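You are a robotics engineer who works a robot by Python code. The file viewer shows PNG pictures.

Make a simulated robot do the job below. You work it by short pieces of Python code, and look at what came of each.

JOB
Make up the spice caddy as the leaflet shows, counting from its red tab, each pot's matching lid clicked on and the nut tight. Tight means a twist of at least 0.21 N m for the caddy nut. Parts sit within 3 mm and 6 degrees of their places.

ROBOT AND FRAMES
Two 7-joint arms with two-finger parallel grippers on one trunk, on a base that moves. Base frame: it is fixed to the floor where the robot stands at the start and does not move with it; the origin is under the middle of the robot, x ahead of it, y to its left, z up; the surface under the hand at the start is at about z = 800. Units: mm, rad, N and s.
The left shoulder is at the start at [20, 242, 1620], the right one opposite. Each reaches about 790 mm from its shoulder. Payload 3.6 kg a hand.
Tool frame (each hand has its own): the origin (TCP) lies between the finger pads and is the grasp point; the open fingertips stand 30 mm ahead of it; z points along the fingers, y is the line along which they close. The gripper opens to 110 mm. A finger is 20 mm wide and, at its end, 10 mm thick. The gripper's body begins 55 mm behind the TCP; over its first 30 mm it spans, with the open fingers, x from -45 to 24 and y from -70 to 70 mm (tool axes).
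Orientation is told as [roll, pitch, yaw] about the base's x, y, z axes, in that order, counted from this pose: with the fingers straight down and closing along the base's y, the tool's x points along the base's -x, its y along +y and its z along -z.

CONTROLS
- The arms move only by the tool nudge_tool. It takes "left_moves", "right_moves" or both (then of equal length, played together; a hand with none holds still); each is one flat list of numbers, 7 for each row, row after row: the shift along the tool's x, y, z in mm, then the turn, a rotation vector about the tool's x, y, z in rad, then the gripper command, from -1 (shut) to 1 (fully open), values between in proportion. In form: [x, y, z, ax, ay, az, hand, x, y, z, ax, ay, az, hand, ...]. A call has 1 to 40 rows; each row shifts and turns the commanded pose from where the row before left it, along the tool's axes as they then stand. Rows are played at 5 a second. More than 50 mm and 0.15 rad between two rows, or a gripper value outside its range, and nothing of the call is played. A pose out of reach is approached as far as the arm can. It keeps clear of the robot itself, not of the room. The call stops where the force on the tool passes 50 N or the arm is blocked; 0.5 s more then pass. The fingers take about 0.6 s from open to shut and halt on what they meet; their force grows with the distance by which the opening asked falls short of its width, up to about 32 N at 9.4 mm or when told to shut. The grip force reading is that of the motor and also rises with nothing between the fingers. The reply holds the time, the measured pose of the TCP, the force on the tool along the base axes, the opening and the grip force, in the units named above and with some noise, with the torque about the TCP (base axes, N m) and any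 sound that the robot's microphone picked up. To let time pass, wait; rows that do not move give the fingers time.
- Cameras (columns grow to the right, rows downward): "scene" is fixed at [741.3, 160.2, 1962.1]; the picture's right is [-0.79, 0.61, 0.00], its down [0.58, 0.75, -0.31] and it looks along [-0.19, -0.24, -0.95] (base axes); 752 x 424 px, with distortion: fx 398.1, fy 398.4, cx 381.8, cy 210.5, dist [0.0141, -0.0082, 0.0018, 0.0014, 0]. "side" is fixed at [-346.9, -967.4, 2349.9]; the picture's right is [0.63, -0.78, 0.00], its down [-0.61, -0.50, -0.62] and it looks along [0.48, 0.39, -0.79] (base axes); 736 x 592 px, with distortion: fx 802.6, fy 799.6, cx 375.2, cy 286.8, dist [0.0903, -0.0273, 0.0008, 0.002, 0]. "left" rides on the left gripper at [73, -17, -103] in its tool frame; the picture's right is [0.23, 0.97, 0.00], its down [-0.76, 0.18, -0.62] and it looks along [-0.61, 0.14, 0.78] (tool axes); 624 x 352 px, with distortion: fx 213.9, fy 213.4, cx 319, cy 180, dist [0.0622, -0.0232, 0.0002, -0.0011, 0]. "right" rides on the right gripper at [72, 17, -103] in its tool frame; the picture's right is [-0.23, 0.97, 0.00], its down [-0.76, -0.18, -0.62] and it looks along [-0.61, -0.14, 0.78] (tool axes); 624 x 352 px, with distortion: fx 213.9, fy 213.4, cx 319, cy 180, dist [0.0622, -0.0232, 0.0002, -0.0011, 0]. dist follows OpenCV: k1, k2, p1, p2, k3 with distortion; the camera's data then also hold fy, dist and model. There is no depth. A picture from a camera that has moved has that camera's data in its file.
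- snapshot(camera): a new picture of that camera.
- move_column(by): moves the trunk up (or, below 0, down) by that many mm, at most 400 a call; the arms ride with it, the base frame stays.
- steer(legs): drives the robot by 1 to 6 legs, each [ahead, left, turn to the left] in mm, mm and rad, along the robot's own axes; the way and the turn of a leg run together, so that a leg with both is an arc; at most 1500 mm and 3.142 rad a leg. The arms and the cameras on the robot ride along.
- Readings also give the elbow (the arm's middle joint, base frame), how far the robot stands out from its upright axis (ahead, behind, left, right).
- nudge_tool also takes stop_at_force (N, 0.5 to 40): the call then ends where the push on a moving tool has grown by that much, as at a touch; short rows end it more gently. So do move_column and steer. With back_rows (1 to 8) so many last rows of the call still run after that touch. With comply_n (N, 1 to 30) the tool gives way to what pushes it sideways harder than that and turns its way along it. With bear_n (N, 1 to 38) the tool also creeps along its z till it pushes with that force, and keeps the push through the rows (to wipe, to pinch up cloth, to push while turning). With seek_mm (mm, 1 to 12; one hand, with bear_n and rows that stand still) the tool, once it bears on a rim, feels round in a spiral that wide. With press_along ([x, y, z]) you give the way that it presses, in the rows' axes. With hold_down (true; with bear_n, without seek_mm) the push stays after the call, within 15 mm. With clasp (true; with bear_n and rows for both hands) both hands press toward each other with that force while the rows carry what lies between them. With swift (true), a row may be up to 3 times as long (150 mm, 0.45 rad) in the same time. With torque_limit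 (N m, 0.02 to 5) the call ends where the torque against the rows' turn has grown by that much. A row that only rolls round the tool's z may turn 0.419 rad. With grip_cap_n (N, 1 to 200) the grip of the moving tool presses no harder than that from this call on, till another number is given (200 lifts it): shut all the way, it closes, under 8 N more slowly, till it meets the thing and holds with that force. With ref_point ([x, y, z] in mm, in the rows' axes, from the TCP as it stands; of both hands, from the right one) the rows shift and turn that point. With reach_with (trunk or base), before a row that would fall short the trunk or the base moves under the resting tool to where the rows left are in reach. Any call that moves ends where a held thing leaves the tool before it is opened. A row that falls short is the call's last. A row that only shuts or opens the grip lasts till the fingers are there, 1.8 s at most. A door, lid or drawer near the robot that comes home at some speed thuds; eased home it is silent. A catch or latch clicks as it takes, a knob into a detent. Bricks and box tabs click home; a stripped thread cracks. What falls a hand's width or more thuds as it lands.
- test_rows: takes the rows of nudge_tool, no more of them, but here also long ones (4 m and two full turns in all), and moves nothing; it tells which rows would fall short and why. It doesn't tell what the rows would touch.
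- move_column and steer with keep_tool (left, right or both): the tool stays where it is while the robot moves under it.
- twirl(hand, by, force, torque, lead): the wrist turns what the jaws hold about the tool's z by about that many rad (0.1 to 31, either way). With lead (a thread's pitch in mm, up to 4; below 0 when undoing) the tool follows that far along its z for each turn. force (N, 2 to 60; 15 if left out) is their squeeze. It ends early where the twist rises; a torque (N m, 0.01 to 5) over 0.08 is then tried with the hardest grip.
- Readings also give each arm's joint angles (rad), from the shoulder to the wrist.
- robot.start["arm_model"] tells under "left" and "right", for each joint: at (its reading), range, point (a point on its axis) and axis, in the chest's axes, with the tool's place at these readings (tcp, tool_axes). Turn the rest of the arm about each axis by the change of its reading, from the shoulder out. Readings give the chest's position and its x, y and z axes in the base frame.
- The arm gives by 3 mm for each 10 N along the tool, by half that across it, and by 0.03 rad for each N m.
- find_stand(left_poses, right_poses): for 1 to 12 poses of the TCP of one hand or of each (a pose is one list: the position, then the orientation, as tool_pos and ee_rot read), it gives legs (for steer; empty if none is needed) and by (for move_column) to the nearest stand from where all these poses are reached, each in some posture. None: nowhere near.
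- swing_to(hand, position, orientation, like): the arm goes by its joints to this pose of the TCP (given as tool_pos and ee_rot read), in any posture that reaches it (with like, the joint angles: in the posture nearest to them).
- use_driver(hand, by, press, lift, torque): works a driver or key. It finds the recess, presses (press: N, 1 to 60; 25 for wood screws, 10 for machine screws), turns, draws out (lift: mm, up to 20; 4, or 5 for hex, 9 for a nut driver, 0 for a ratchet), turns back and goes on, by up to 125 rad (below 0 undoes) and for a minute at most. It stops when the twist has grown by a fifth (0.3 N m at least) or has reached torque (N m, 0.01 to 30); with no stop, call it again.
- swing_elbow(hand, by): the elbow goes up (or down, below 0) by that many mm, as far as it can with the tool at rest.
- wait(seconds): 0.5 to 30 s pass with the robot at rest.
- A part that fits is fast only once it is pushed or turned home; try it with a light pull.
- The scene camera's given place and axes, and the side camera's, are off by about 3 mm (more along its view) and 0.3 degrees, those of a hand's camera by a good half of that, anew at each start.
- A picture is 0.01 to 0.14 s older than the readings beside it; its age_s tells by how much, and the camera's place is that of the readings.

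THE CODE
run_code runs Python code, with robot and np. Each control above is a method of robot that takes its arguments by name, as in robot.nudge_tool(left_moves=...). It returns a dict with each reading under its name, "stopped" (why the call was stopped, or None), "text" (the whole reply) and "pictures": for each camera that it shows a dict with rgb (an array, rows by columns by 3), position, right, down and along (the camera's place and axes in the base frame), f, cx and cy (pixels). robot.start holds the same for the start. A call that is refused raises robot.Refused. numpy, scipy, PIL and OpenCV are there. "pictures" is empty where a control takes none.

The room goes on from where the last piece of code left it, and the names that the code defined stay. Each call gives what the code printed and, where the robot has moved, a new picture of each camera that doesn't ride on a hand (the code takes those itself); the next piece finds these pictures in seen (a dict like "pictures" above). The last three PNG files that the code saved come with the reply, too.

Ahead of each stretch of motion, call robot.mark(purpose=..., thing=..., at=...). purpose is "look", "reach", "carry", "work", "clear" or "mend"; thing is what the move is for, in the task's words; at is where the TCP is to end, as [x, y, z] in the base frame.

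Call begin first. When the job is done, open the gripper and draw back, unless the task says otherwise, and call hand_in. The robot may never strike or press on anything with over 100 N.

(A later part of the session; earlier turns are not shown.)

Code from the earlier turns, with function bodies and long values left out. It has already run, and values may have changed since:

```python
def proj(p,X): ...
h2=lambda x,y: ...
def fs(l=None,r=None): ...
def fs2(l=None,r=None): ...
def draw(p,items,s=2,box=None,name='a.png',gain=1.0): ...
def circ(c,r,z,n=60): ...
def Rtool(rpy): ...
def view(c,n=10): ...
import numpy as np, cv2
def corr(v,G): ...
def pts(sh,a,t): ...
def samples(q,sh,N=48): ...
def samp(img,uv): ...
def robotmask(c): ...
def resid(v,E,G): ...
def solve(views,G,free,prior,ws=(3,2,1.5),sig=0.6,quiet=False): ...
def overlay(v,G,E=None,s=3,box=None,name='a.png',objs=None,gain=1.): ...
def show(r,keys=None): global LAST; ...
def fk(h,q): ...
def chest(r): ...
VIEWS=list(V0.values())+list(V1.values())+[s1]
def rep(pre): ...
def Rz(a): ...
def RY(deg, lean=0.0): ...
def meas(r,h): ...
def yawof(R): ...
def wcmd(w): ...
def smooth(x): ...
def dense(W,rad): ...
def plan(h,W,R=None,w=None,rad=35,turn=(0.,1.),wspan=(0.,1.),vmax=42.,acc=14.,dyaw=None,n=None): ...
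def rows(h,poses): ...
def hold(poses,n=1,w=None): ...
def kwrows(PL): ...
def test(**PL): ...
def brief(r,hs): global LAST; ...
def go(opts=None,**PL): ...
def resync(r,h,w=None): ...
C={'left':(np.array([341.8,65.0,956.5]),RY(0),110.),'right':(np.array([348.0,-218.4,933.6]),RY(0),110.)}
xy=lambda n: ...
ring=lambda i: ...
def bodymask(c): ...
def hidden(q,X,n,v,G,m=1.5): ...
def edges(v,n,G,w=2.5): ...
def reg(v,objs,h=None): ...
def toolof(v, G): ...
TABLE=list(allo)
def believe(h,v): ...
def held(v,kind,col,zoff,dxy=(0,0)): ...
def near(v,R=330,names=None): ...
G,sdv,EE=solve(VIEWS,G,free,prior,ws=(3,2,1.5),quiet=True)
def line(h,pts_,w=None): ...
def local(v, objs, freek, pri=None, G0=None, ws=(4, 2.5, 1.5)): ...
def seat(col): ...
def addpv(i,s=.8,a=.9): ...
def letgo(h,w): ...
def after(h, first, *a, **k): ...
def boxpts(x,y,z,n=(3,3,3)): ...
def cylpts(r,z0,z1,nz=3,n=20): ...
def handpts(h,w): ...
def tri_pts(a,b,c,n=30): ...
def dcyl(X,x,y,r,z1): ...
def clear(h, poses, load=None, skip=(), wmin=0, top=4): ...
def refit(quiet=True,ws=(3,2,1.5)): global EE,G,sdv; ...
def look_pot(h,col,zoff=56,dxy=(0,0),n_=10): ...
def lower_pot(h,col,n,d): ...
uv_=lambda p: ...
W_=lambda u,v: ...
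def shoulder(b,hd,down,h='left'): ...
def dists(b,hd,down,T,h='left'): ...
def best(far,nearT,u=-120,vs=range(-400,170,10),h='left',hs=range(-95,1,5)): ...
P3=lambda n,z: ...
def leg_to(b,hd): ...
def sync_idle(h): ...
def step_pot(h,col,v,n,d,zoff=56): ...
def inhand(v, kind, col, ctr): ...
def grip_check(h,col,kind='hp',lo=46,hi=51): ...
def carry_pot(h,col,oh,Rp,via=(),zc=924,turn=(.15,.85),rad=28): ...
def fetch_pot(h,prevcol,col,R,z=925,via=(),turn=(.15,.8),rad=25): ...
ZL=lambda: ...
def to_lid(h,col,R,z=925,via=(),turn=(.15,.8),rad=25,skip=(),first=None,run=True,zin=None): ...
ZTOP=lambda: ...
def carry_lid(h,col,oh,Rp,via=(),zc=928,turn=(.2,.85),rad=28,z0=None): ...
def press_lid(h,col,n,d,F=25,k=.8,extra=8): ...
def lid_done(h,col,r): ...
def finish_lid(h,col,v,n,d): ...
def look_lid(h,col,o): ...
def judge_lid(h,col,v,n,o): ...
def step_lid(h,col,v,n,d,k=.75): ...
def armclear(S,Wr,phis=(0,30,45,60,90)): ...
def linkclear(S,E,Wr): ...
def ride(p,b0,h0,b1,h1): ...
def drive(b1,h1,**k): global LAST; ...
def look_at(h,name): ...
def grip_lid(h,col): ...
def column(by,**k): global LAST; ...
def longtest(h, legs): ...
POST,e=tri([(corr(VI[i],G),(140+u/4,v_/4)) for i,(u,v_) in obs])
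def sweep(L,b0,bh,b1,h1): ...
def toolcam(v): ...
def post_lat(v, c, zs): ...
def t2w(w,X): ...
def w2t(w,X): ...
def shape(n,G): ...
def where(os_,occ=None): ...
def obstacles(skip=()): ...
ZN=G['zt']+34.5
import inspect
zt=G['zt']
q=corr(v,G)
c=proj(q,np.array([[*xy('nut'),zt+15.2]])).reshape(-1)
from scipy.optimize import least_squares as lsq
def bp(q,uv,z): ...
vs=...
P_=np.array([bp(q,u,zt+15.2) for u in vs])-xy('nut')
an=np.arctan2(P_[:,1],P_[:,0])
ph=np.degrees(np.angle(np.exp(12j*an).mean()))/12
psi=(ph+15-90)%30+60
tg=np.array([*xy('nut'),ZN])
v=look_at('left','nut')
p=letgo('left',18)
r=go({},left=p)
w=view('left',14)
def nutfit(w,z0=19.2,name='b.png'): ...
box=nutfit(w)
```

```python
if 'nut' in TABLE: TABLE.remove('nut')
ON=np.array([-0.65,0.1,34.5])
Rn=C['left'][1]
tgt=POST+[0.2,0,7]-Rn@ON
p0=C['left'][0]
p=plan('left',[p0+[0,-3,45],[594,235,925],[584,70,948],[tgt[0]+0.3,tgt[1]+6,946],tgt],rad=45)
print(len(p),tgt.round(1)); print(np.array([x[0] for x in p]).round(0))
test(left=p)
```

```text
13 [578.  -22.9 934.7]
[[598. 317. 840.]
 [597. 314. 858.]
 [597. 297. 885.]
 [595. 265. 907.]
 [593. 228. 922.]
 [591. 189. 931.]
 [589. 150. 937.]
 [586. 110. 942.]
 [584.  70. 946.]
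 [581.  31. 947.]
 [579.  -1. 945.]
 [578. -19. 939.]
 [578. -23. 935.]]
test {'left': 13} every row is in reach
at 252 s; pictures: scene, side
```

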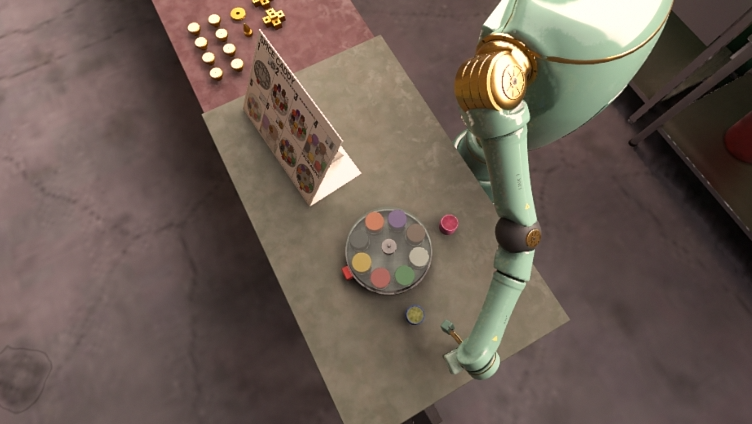

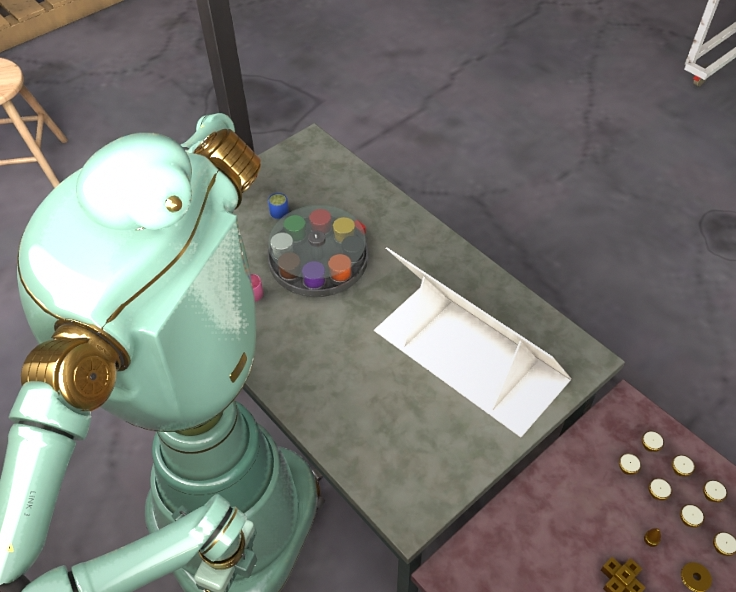

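```python
robot.mark(purpose='carry',thing='nut',at=[float(x) for x in tgt])
r=go({},left=p)
w,B=where(ON,occ=(15.5,15.5))
q=corr(w,G)
draw(q,[(circ(POST,21,880),(255,0,0)),(circ(POST,4,893,12),(0,255,0))],s=2,name='c.png')
c=proj(q,POST[None]).reshape(-1); box=(int(c[0])-60,int(c[1])-60,int(c[0])+60,int(c[1])+50)
draw(q,[(circ(POST,21,880),(255,0,0)),(circ(POST,4,893,12),(0,255,0))],s=8,box=box,name='a.png')
nutfit(w)
draw(q,[(circ(POST,21,880),(255,0,0)),(circ(POST,4,893,12),(0,255,0))],s=8,box=box,name='a.png');
```

```text
left: pos [575.3 -24.  936.7] err [-2.7 -1.1  2. ] rot err [-0. -1. -3.] yaw 77.6 F [-0.1, -0.3, -1.5] T [-0.01, 0.01, -0.01] w 28.2 gf 32.1 elbow [341.1, 147.5, 1116.5] q [-0.737, 0.216, 0.909, 2.143, 1.417, -2.075, 2.752]
t 254.9 chest [80.9, -126.6, 1342.5] stopped None ["left joints allow a turn about the tool's z of: [5.76, -0.524]"]
tool-cmd [-2.02 -1.18  1.06] {'onl_orange': 19, 'onl_yellow': 33, 'onl_brown': 29, 'onl_white': 25, 'onl_purple': 25, 'onl_red': 20, 'rim': 15, 'pot_pink': 49}
point-post [-1.98 -1.42  7.93]
at 255 s; pictures: scene, side, c.png, b.png, a.png
```

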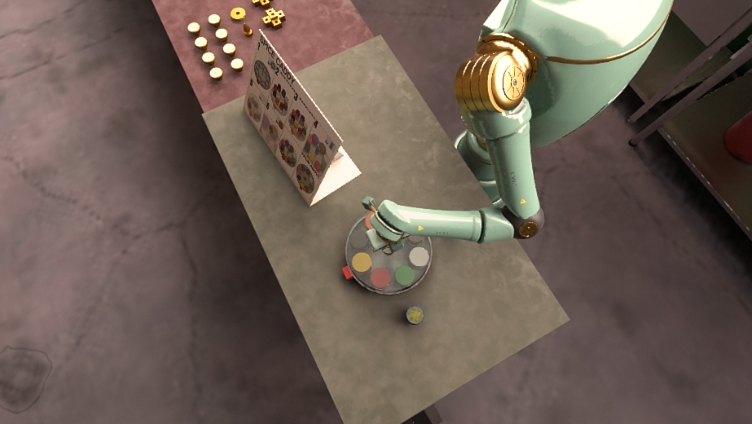

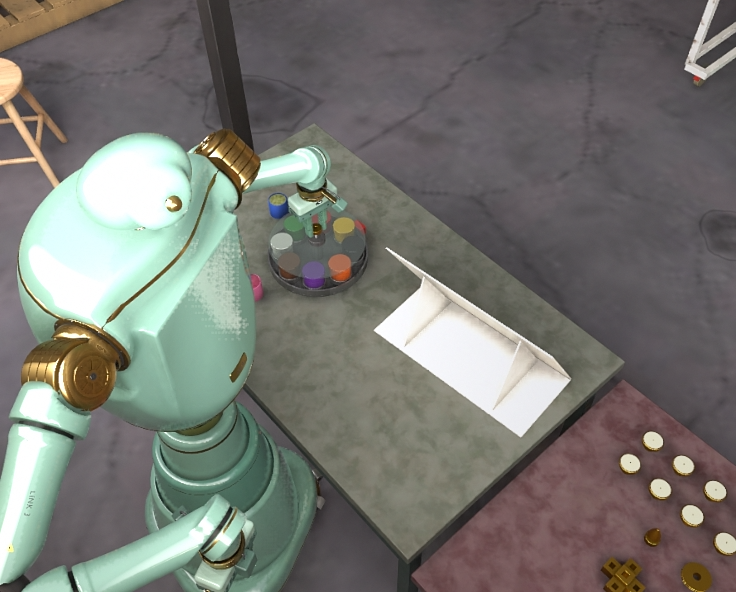

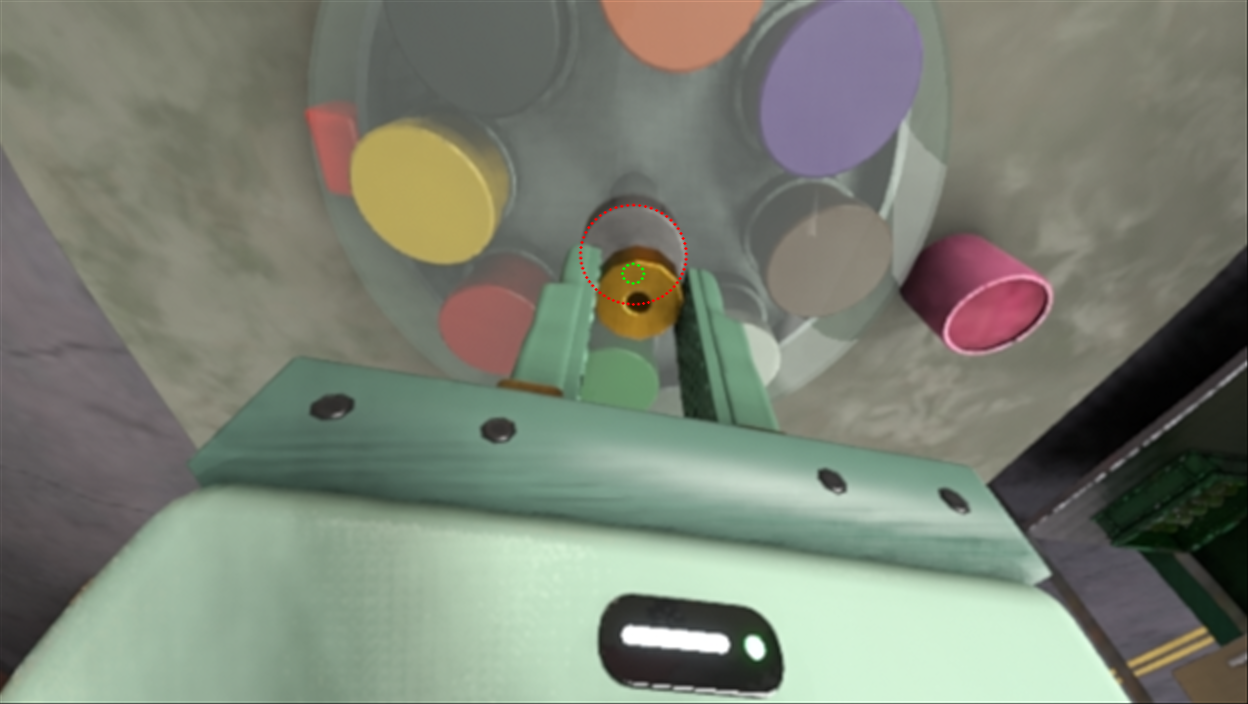

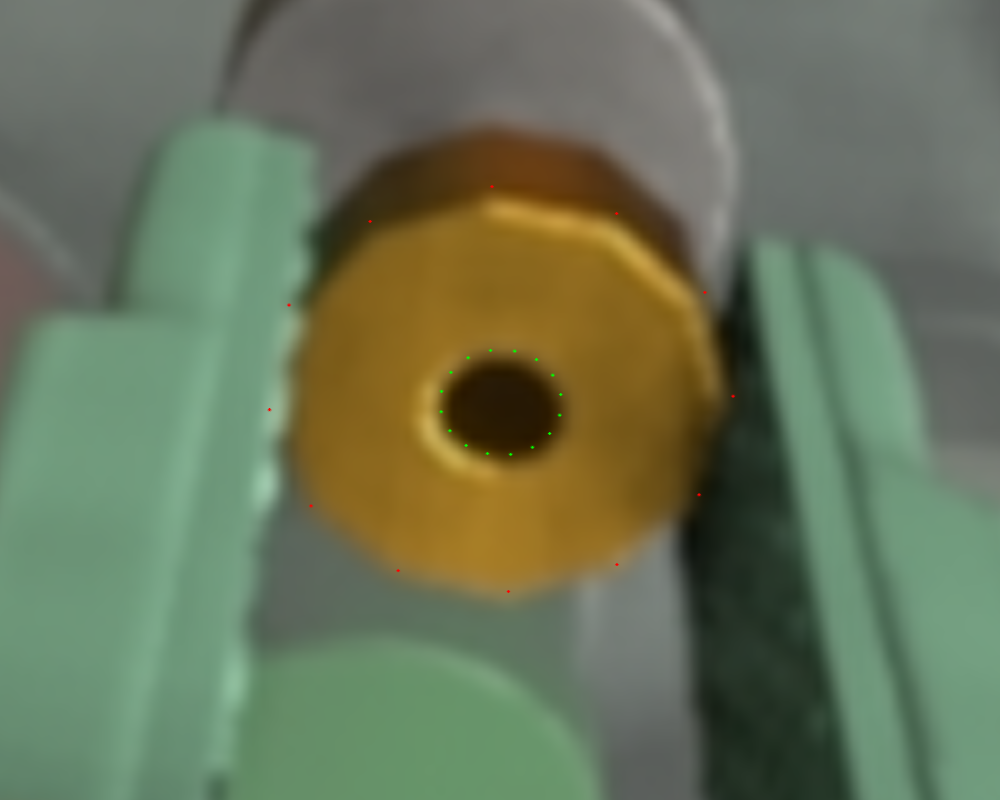

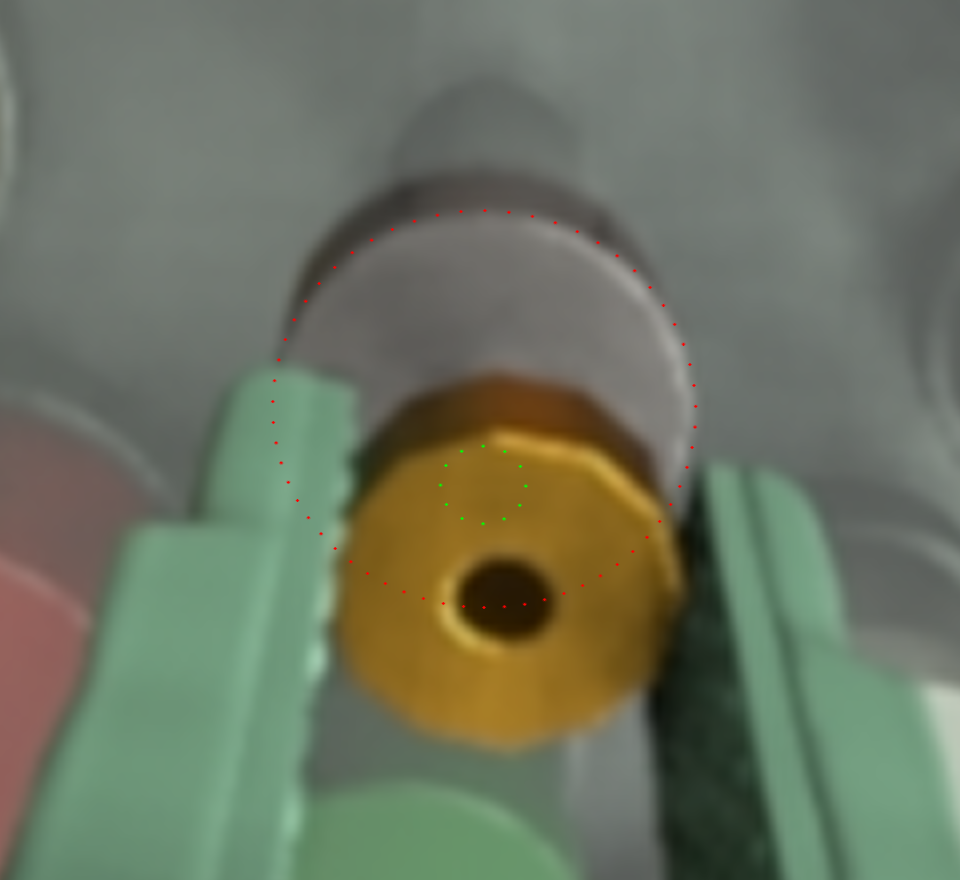

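```python
d=POST+[0.2,0,2]-B; d[:2]*=0.8
p0=C['left'][0]
p=line('left',[p0+d*[0.7,0.7,0.5],p0+d])
robot.mark(purpose='carry',thing='nut',at=[float(x) for x in p0+d])
r=go({},left=p)
w,B=where(ON,occ=(15.5,15.5))
def showhub(w,name='a.png'):
    q=corr(w,G)
    c=proj(q,POST[None]).reshape(-1); box=(int(c[0])-60,int(c[1])-60,int(c[0])+60,int(c[1])+50)
    draw(q,[(circ(POST,21,880),(255,0,0)),(circ(POST,4,893,12),(0,255,0))],s=8,box=box,name=name)
showhub(w)
```

```text
left: pos [577.  -22.8 929.4] err [-2.8 -1.   0.6] rot err [-2. -1. -3.] yaw 77.6 F [0.4, -0.7, -0.7] T [0.01, -0.03, 0.02] w 28.2 gf 32.3 elbow [341.4, 141.5, 1114.6] q [-0.728, 0.209, 0.908, 2.122, 1.398, -2.056, 2.723]
t 255.6 chest [81.0, -126.6, 1342.5] stopped None ["left joints allow a turn about the tool's z of: [5.76, -0.349]"]
tool-cmd [-2.49 -0.88  1.15] {'onl_orange': 17, 'onl_yellow': 35, 'onl_brown': 28, 'onl_white': 20, 'onl_purple': 25, 'onl_red': 17, 'rim': 17, 'pot_pink': 47}
point-post [-0.55  0.09  2.17]
at 256 s; pictures: scene, side, a.png
```

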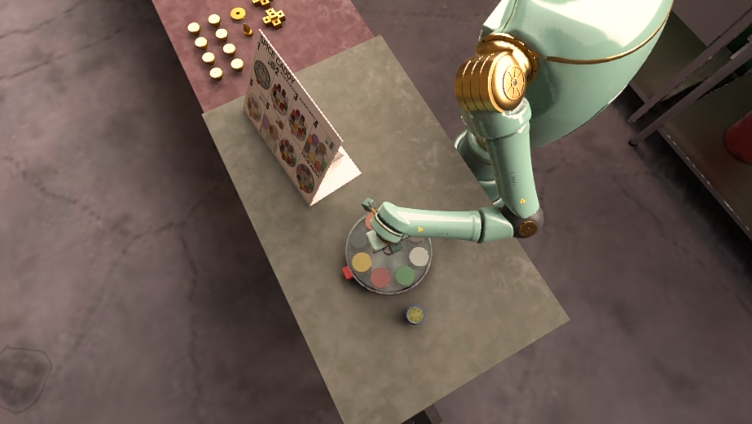

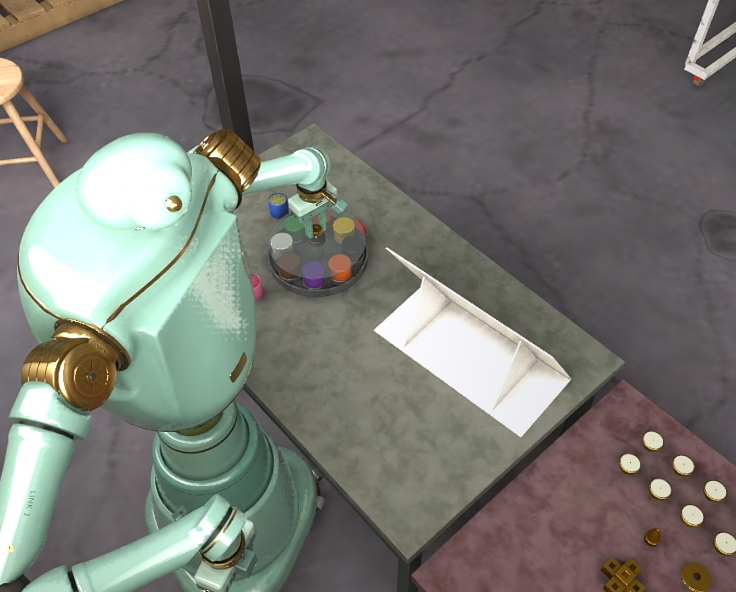

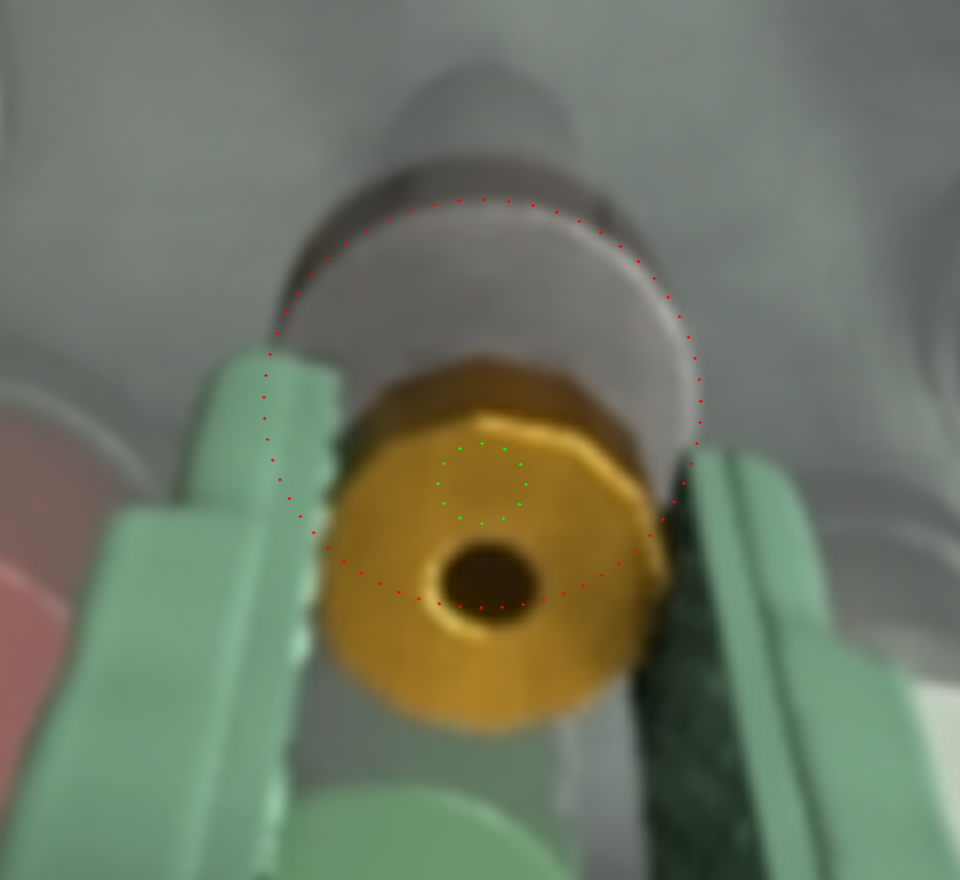

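```python
p0=C['left'][0]
p=line('left',[p0+[0.6,0,-1.2]]+[p0+[0.6,0,-1.2-1.0*k] for k in range(1,11)])
robot.mark(purpose='carry',thing='nut',at=[float(x) for x in p0+[0.6,0,-4]])
r=go({'stop_at_force':3},left=p)
w,B=where(ON,occ=(15.5,15.5)); showhub(w)
print(r['text'][:600])
```

```text
left: pos [576.4 -23.1 921.5] err [-4.  -1.3  3.9] rot err [-0. -1. -4.] yaw 77.5 F [-0.9, 1.9, 0.0] T [0.04, 0.02, 0.01] w 28.2 gf 31.6 elbow [338.1, 141.5, 1110.9] q [-0.714, 0.201, 0.895, 2.096, 1.361, -2.03, 2.691]
t 258.1 chest [80.7, -126.4, 1342.5] stopped stopped in row 10 (left hand): the force on the tool changed by as much as was asked; the commanded pose now lies on the row's line, as far along as the tool got ["left joints allow a turn about the tool's z of: [5.76, -0.349]", "stopped in row 10 (left hand): the force on the tool changed by as much as was asked; the commanded pose now lies on the row's line, as far along as the tool got"]
tool-cmd [ 1.24  0.92 -0.73] {'onl_orange': 17, 'onl_yellow': 34, 'onl_brown': 26, 'onl_white': 16, 'onl_purple': 23, 'onl_red': 13, 'rim': 16, 'pot_pink': 46}
point-post [-0.3   0.5  -7.05]
time_s: 258.1
left_tool_pos: [576.4, -23.1, 921.5]
left_ee_rot: [-0.001, 0.0, 1.353]
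left_force: [-0.9, 1.9, 0.0]
left_wrist_torque: [0.04, 0.02, 0.01]
left_grip_width: 28.2
left_grip_force: 31.6
left_joint angles: [-0.714, 0.201, 0.895, 2.096, 1.361, -2.03, 2.691]
left_elbow: [338.1, 141.5, 1110.9]
right_tool_pos: [-146.0, -497.0, 1019.2]
right_ee_rot: [-0.001, 0.001, -1.262]
right_force: [0.5, 0.1, -0.4]
right_wrist_torque: [-0.02, 0.0, 0.0]
right_grip_width: 74.2
right_grip_force: 0.1
right_joint angles: [0.515, 1.295, -0.857, 2.264, 1.686, -1.752, 1.436]
right_elbow: [-402.9, -370.4, 1255.
at 258 s; pictures: scene, side, a.png
```

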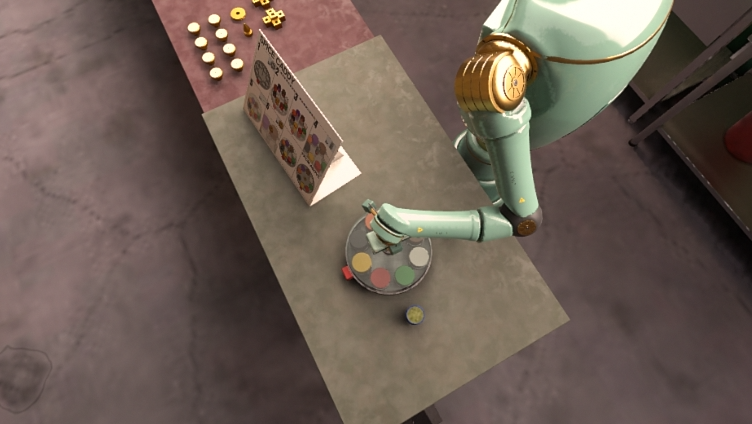

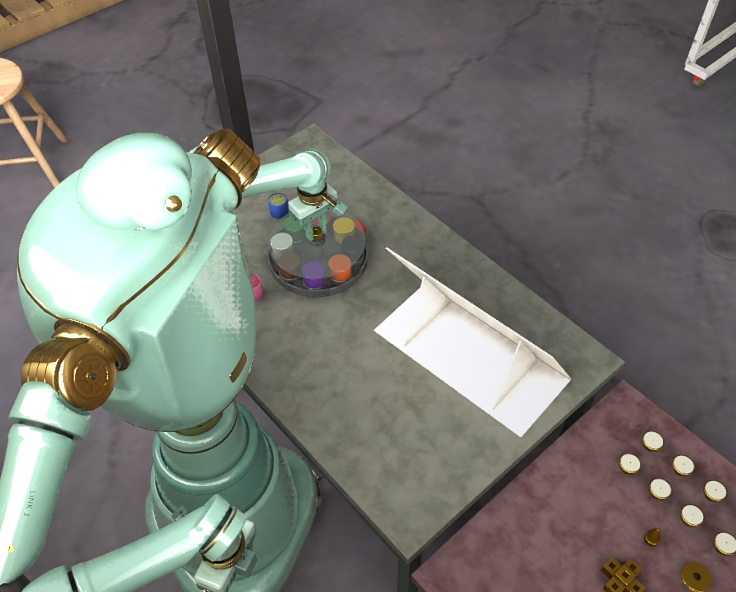

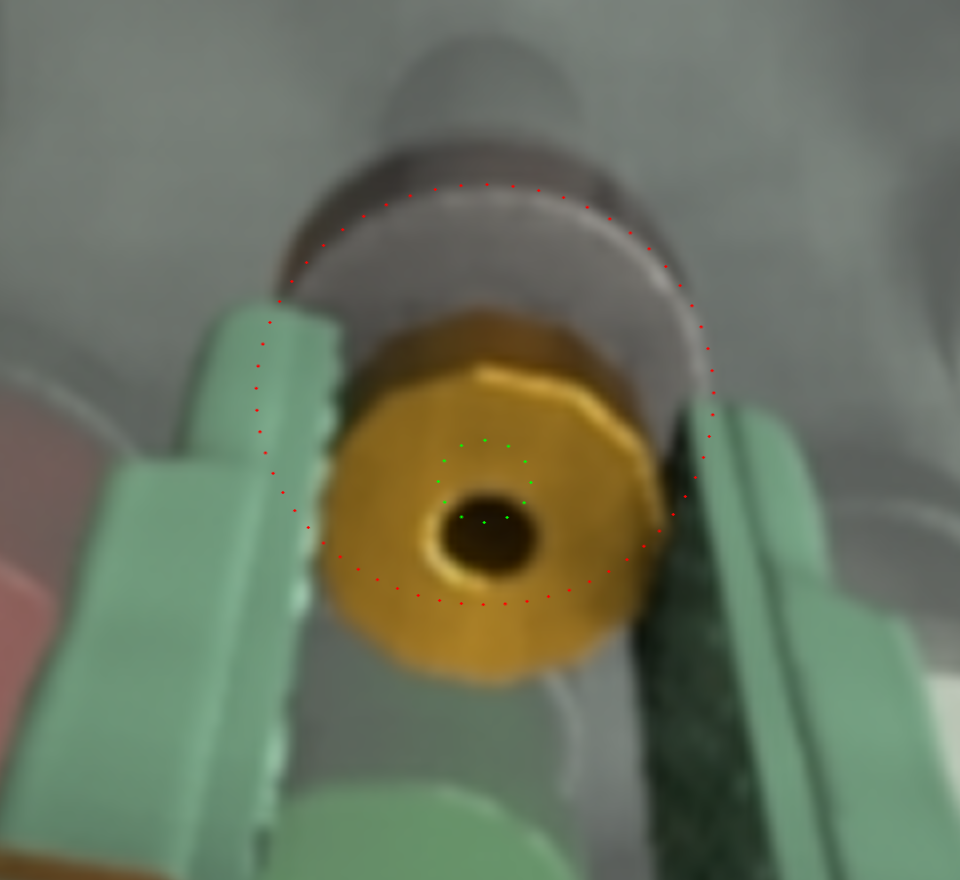

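```python
believe('left',w)
g=wcmd(18)
steps=[0.12,0.25]+[0.35]*13+[0.25,0.12]
rows=sum([[0,0,0,0,0,a,g] for a in steps],[])
print(sum(steps)); print(robot.test_rows(left_moves=rows)['text'][:300])
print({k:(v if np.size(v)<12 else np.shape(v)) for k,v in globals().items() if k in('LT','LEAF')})
ps=[(C['left'][0],RY(77.6-d),28) for d in range(0,320,15)]
clear('left',ps)
```

```text
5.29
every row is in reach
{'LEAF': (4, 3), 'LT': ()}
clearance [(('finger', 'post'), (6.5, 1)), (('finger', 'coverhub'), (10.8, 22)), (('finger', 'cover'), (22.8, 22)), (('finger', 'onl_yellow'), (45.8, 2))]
at 258 s; pictures: scene, side
```

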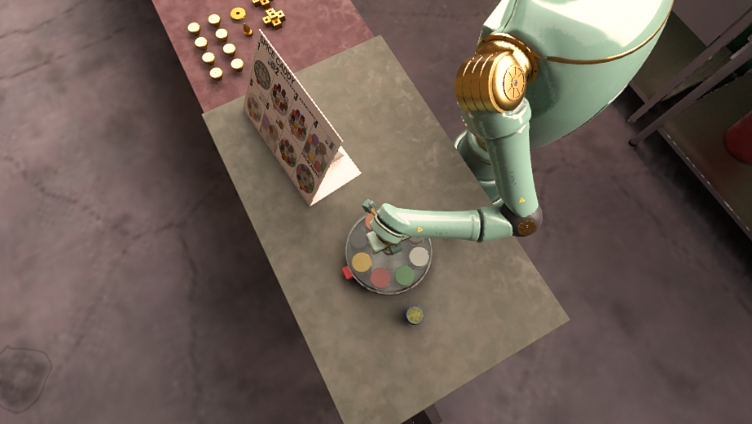

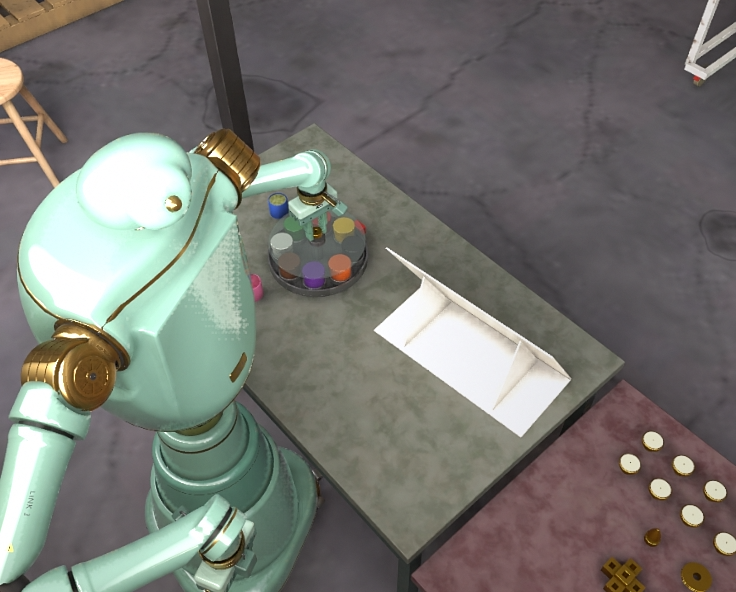

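```python
steps=np.array([0.12,0.22]+[0.3]*15+[0.25,0.146]); print(steps.sum())
rows=[float(x) for a in steps for x in [0,0,0,0,0,a,g]]
robot.mark(purpose='work',thing='nut',at=[float(x) for x in C['left'][0]-[0,0,1]])
try:
    r=robot.nudge_tool(left_moves=rows,bear_n=4,torque_limit=0.2,ref_point=[-0.6,0.1,30.0])
    brief(r,['left']); resync('left',r) if 'r' in inspect.signature(resync).parameters else resync('left')
except robot.Refused as e:
    print('refused',e)
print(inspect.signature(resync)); print(C['left'])
```

```text
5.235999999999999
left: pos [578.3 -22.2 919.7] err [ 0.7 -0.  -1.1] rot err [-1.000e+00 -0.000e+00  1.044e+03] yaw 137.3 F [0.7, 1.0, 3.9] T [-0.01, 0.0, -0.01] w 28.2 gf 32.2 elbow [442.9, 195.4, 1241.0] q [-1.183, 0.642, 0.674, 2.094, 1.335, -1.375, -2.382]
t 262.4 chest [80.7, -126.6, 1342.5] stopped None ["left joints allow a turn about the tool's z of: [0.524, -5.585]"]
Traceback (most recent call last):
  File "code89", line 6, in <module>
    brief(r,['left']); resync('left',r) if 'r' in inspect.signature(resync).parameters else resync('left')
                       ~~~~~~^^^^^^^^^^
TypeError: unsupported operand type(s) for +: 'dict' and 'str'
at 262 s; pictures: scene, side
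```

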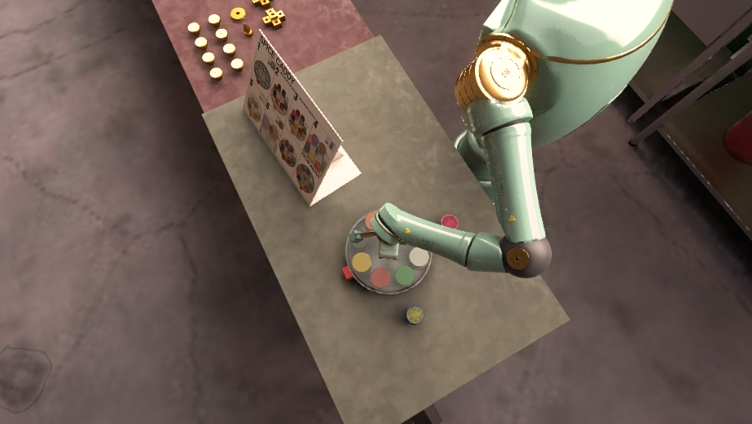

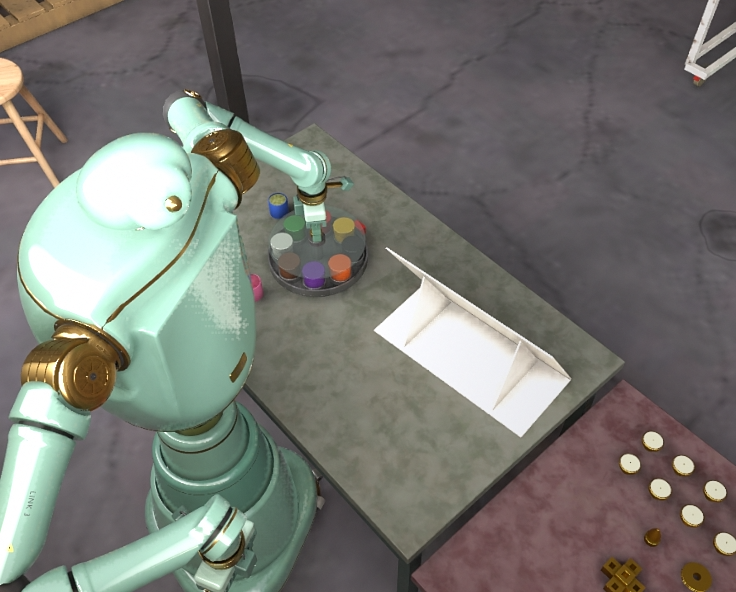

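```python
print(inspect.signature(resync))
resync(r,'left'); print(C['left'])
w,B=where(ON,occ=(15.5,15.5)); 
nutfit(w); showhub(w)
draw(corr(w,G),[],s=2,name='c.png');
print(r['text'][:500])
```

```text
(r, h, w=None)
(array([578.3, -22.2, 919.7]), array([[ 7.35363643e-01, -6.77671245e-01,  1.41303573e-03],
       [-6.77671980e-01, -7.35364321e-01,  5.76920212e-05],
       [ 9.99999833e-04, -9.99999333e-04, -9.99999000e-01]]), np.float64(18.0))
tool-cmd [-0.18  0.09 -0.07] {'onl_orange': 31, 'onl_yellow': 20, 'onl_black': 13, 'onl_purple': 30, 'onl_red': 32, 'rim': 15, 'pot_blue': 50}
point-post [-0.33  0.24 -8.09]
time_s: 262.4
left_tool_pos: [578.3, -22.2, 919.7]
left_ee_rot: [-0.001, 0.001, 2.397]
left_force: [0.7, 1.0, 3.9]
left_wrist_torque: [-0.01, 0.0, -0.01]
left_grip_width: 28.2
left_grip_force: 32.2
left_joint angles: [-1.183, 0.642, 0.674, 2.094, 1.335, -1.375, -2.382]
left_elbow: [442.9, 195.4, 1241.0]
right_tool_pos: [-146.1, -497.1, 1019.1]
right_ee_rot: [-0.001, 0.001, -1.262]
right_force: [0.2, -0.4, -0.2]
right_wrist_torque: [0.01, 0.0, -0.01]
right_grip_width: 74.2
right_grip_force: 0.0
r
at 262 s; pictures: b.png, a.png, c.png
```

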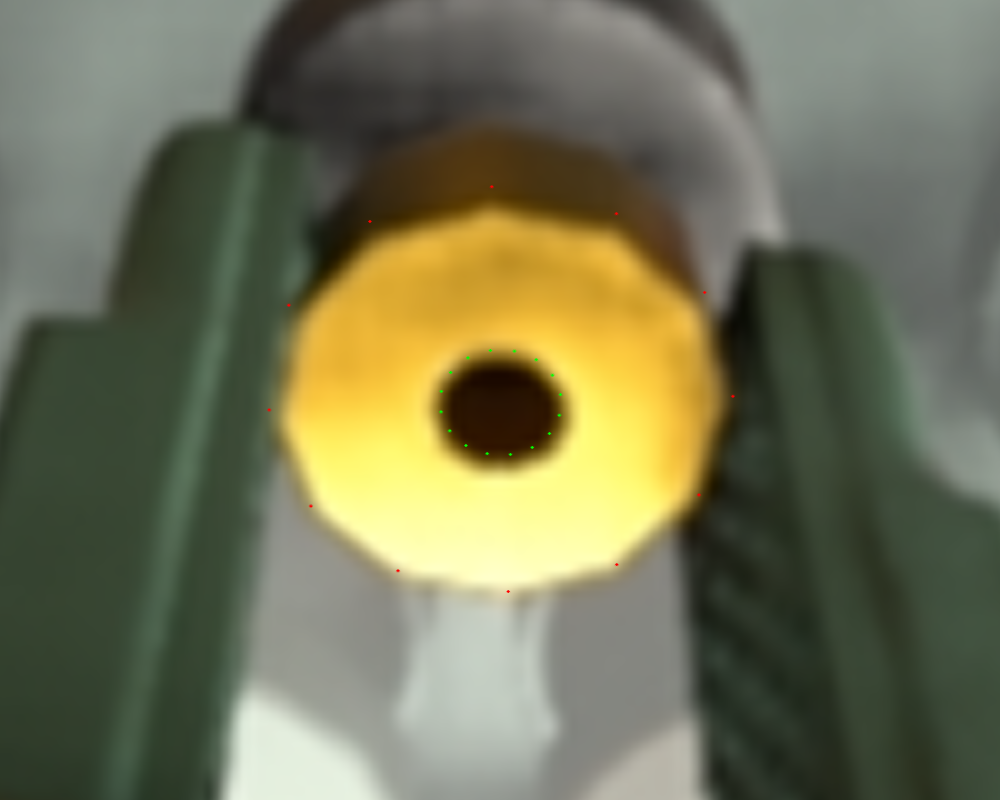

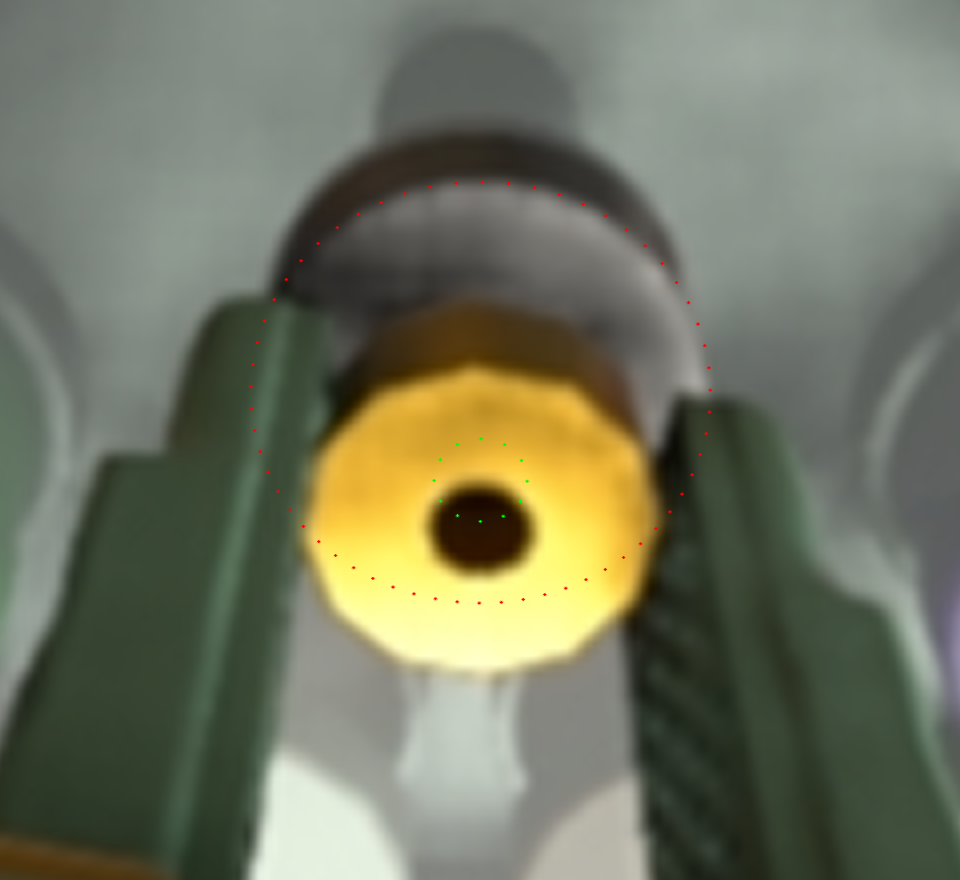

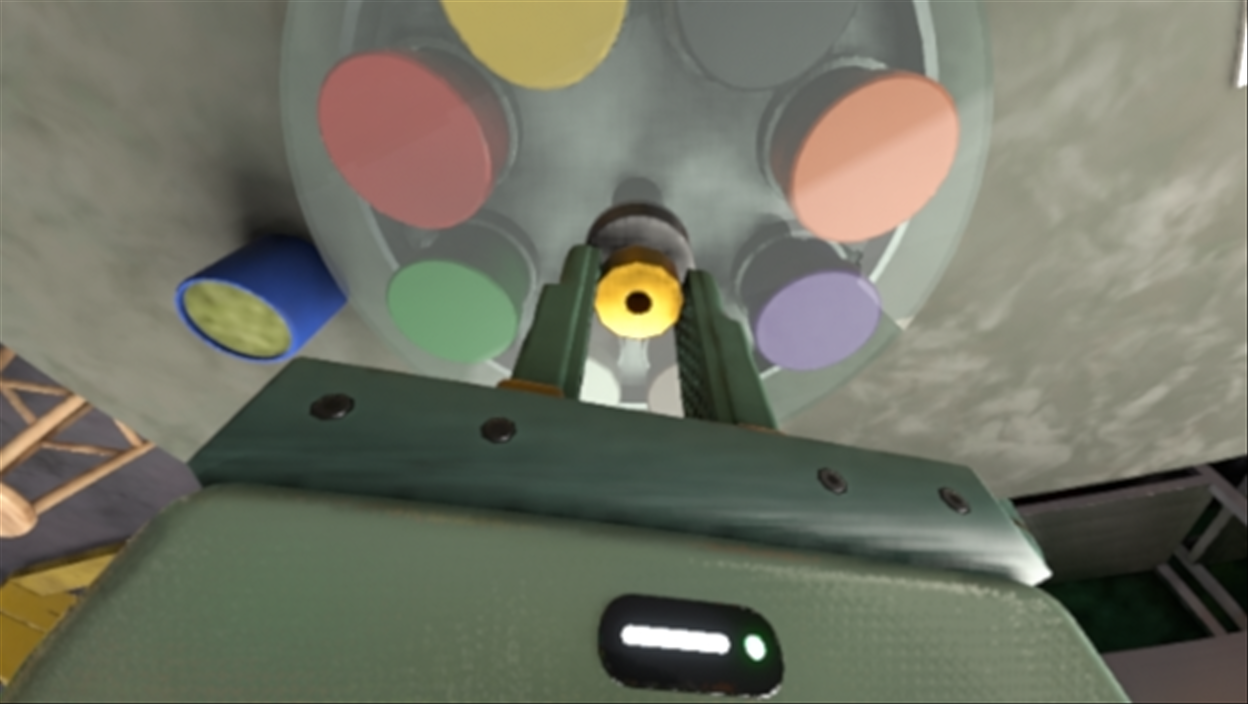

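```python
REF=[-0.6,0.1,30.0]
def prof(tot,vmax,ramp=(0.45,0.8)):
    n=int(np.ceil(tot/vmax-2*sum(ramp)))
    s=np.array(list(ramp)+[1]*n+list(ramp[::-1]),float); return s*tot/s.sum()
def short(r):
    print('t',r['time_s'],'pos',r['left_tool_pos'],'rot',r['left_ee_rot'],'F',r['left_force'],'T',r['left_wrist_torque'],'w',r['left_grip_width'],'gf',r['left_grip_force'],'q7',r['left_joint angles'][-1],'elbow',r['left_elbow'],'stopped',r['stopped'],[l for l in r['text'].split('\n') if 'heard' in l or 'allow' in l])
def back(tot,wg,up=1.0):
    go_=wcmd(39); gc=wcmd(wg)
    rows=[0,0,-up,0,0,0,go_]+[0,0,0,0,0,0,go_]
    for a in prof(tot,0.415): rows+=[0,0,0,0,0,-a,go_]
    rows+=[0,0,0,0,0,0,go_]+[0,0,0,0,0,0,gc]
    r=robot.nudge_tool(left_moves=[float(x) for x in rows],ref_point=REF); short(r); return r
def fwd(steps,wg,**k):
    rows=[float(x) for a in steps for x in [0,0,0,0,0,a,wcmd(wg)]]
    r=robot.nudge_tool(left_moves=rows,ref_point=REF,**k); short(r); return r
S=np.radians(300)
print(prof(S,0.415).round(3))
robot.mark(purpose='work',thing='nut',at=[578.0,-22.2,918.6])
r=back(S,26.5)
if r['stopped'] is None and 26<r['left_grip_width']<31:
    r=fwd(prof(S,0.38),26.5,bear_n=3,torque_limit=0.12)
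LAST=r; resync(r,'left',26.5)
w,B=where(ON,occ=(15.5,15.5)); nutfit(w); showhub(w)
```

```text
[0.175 0.31  0.388 0.388 0.388 0.388 0.388 0.388 0.388 0.388 0.388 0.388
 0.388 0.31  0.175]
t 266.7 pos [578.0, -22.3, 920.0] rot [0.0, 0.003, 1.358] F [-0.7, 0.6, -0.5] T [0.03, 0.03, -0.03] w 28.9 gf 7.5 q7 2.592 elbow [310.6, 75.2, 1063.6] stopped None ["left joints allow a turn about the tool's z of: [5.76, -0.524]"]
t 270.4 pos [576.7, -22.3, 916.2] rot [-0.003, 0.004, 2.395] F [0.8, 0.4, 4.8] T [0.02, -0.01, 0.02] w 28.8 gf 8.4 q7 -2.403 elbow [433.4, 198.9, 1227.8] stopped None ["left joints allow a turn about the tool's z of: [0.524, -5.76]"]
tool-cmd [ 0.95 -0.35  0.8 ] {'onl_orange': 31, 'onl_yellow': 20, 'onl_purple': 30, 'onl_red': 32, 'rim': 14, 'pot_blue': 46}
point-post [ -0.44  -0.06 -10.77]
at 270 s; pictures: scene, side, b.png, a.png
```

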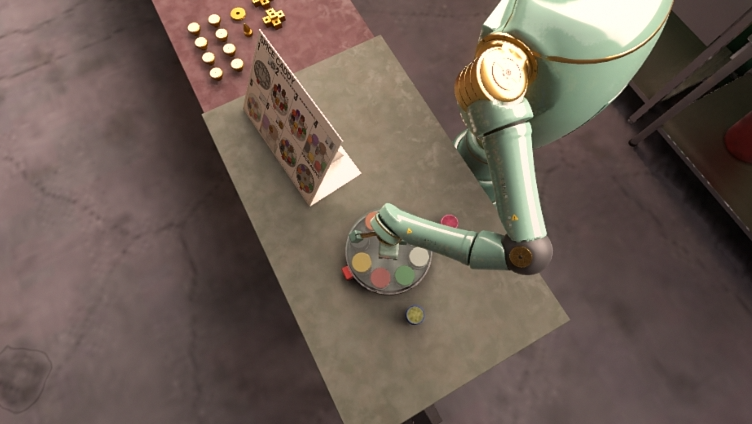

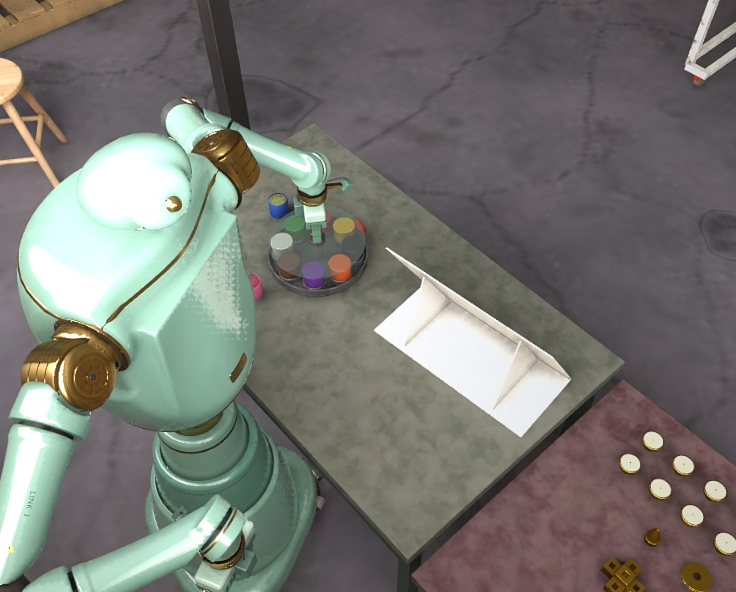

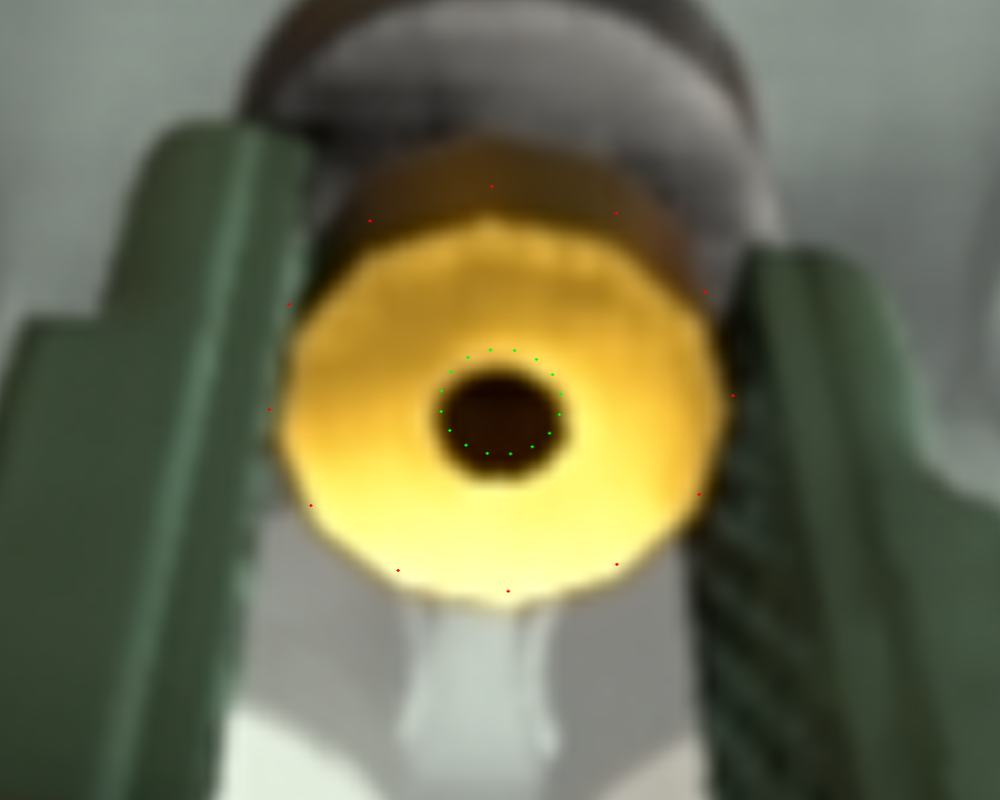

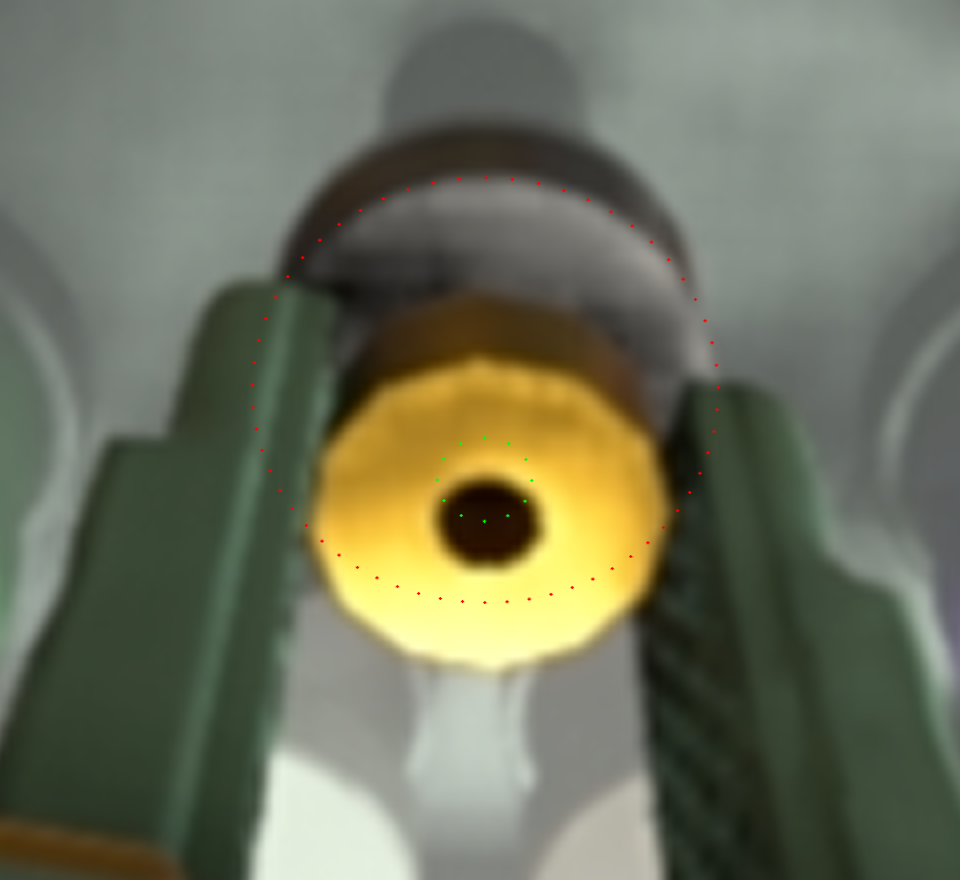

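```python
def nuttop(w):
    # hole in the nut's top face, cut with the post's axis
    q=corr(w,G); c=proj(toolcam(w),np.array([[-0.6,0,18.5]])).reshape(-1)
    x0,y0=int(c[0])-11,int(c[1])-11; im=w['f32'][y0:y0+23,x0:x0+23,0]
    up=cv2.resize(im,None,fx=8,fy=8,interpolation=cv2.INTER_CUBIC); th=up.min()+0.35*(np.median(up)-up.min())
    from scipy import ndimage as ndi
    lb,n=ndi.label(up<th); k=lb[np.unravel_index(np.argmin(up),up.shape)]
    yy,xx=np.nonzero(lb==k); uv=np.array([(xx.mean()+.5)/8-.5+x0,(yy.mean()+.5)/8-.5+y0])
    f=lsq(lambda a:proj(q,np.array([[POST[0],POST[1],a[0]]])).reshape(-1)-uv,[899.])
    z=f.x[0]; print('nut top z %.2f bottom %.2f  in hand %.2f  resid'%(z,z-15.2,toolof(w,G)[2]-z),f.fun.round(2)); return z,toolof(w,G)[2]-z
for vv in VIEWS[-4:]: nuttop(vv)
robot.mark(purpose='work',thing='nut',at=[578.0,-22.2,917.5])
r=back(S,26.0,up=2.8)
if r['stopped'] is None and 26<r['left_grip_width']<31:
    r=fwd(prof(S,0.38),26.0,bear_n=2,torque_limit=0.12)
LAST=r; resync(r,'left',26.0)
w,B=where(ON,occ=(15.5,15.5)); nutfit(w); showhub(w); nuttop(w)
```

```text
nut top z 910.39 bottom 895.19  in hand 19.48  resid [-1.12 -0.01]
nut top z 901.71 bottom 886.51  in hand 19.02  resid [-0.69 -0.  ]
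nut top z 900.94 bottom 885.74  in hand 18.66  resid [0.02 0.  ]
nut top z 899.92 bottom 884.72  in hand 17.08  resid [-0.47 -0.  ]
t 274.7 pos [577.3, -21.9, 919.8] rot [0.0, 0.0, 1.356] F [-0.9, 0.5, 0.7] T [0.01, 0.02, 0.03] w 28.7 gf 9.8 q7 2.569 elbow [308.3, 62.0, 1056.0] stopped None ["left joints allow a turn about the tool's z of: [5.76, -0.524]"]
t 278.4 pos [578.7, -21.5, 917.1] rot [0.003, 0.001, 2.395] F [-0.1, -1.3, 3.2] T [0.0, 0.02, 0.02] w 28.9 gf 9.3 q7 -2.417 elbow [426.8, 199.7, 1219.6] stopped None ["left joints allow a turn about the tool's z of: [0.524, -5.76]"]
tool-cmd [-0.77 -0.59 -0.17] {'onl_orange': 31, 'onl_yellow': 20, 'onl_black': 10, 'onl_purple': 30, 'onl_red': 34, 'rim': 14, 'pot_blue': 48}
point-post [ -0.41   0.24 -10.87]
nut top z 898.74 bottom 883.54  in hand 18.19  resid [-0.06  0.  ]
at 278 s; pictures: scene, side, b.png, a.png
```

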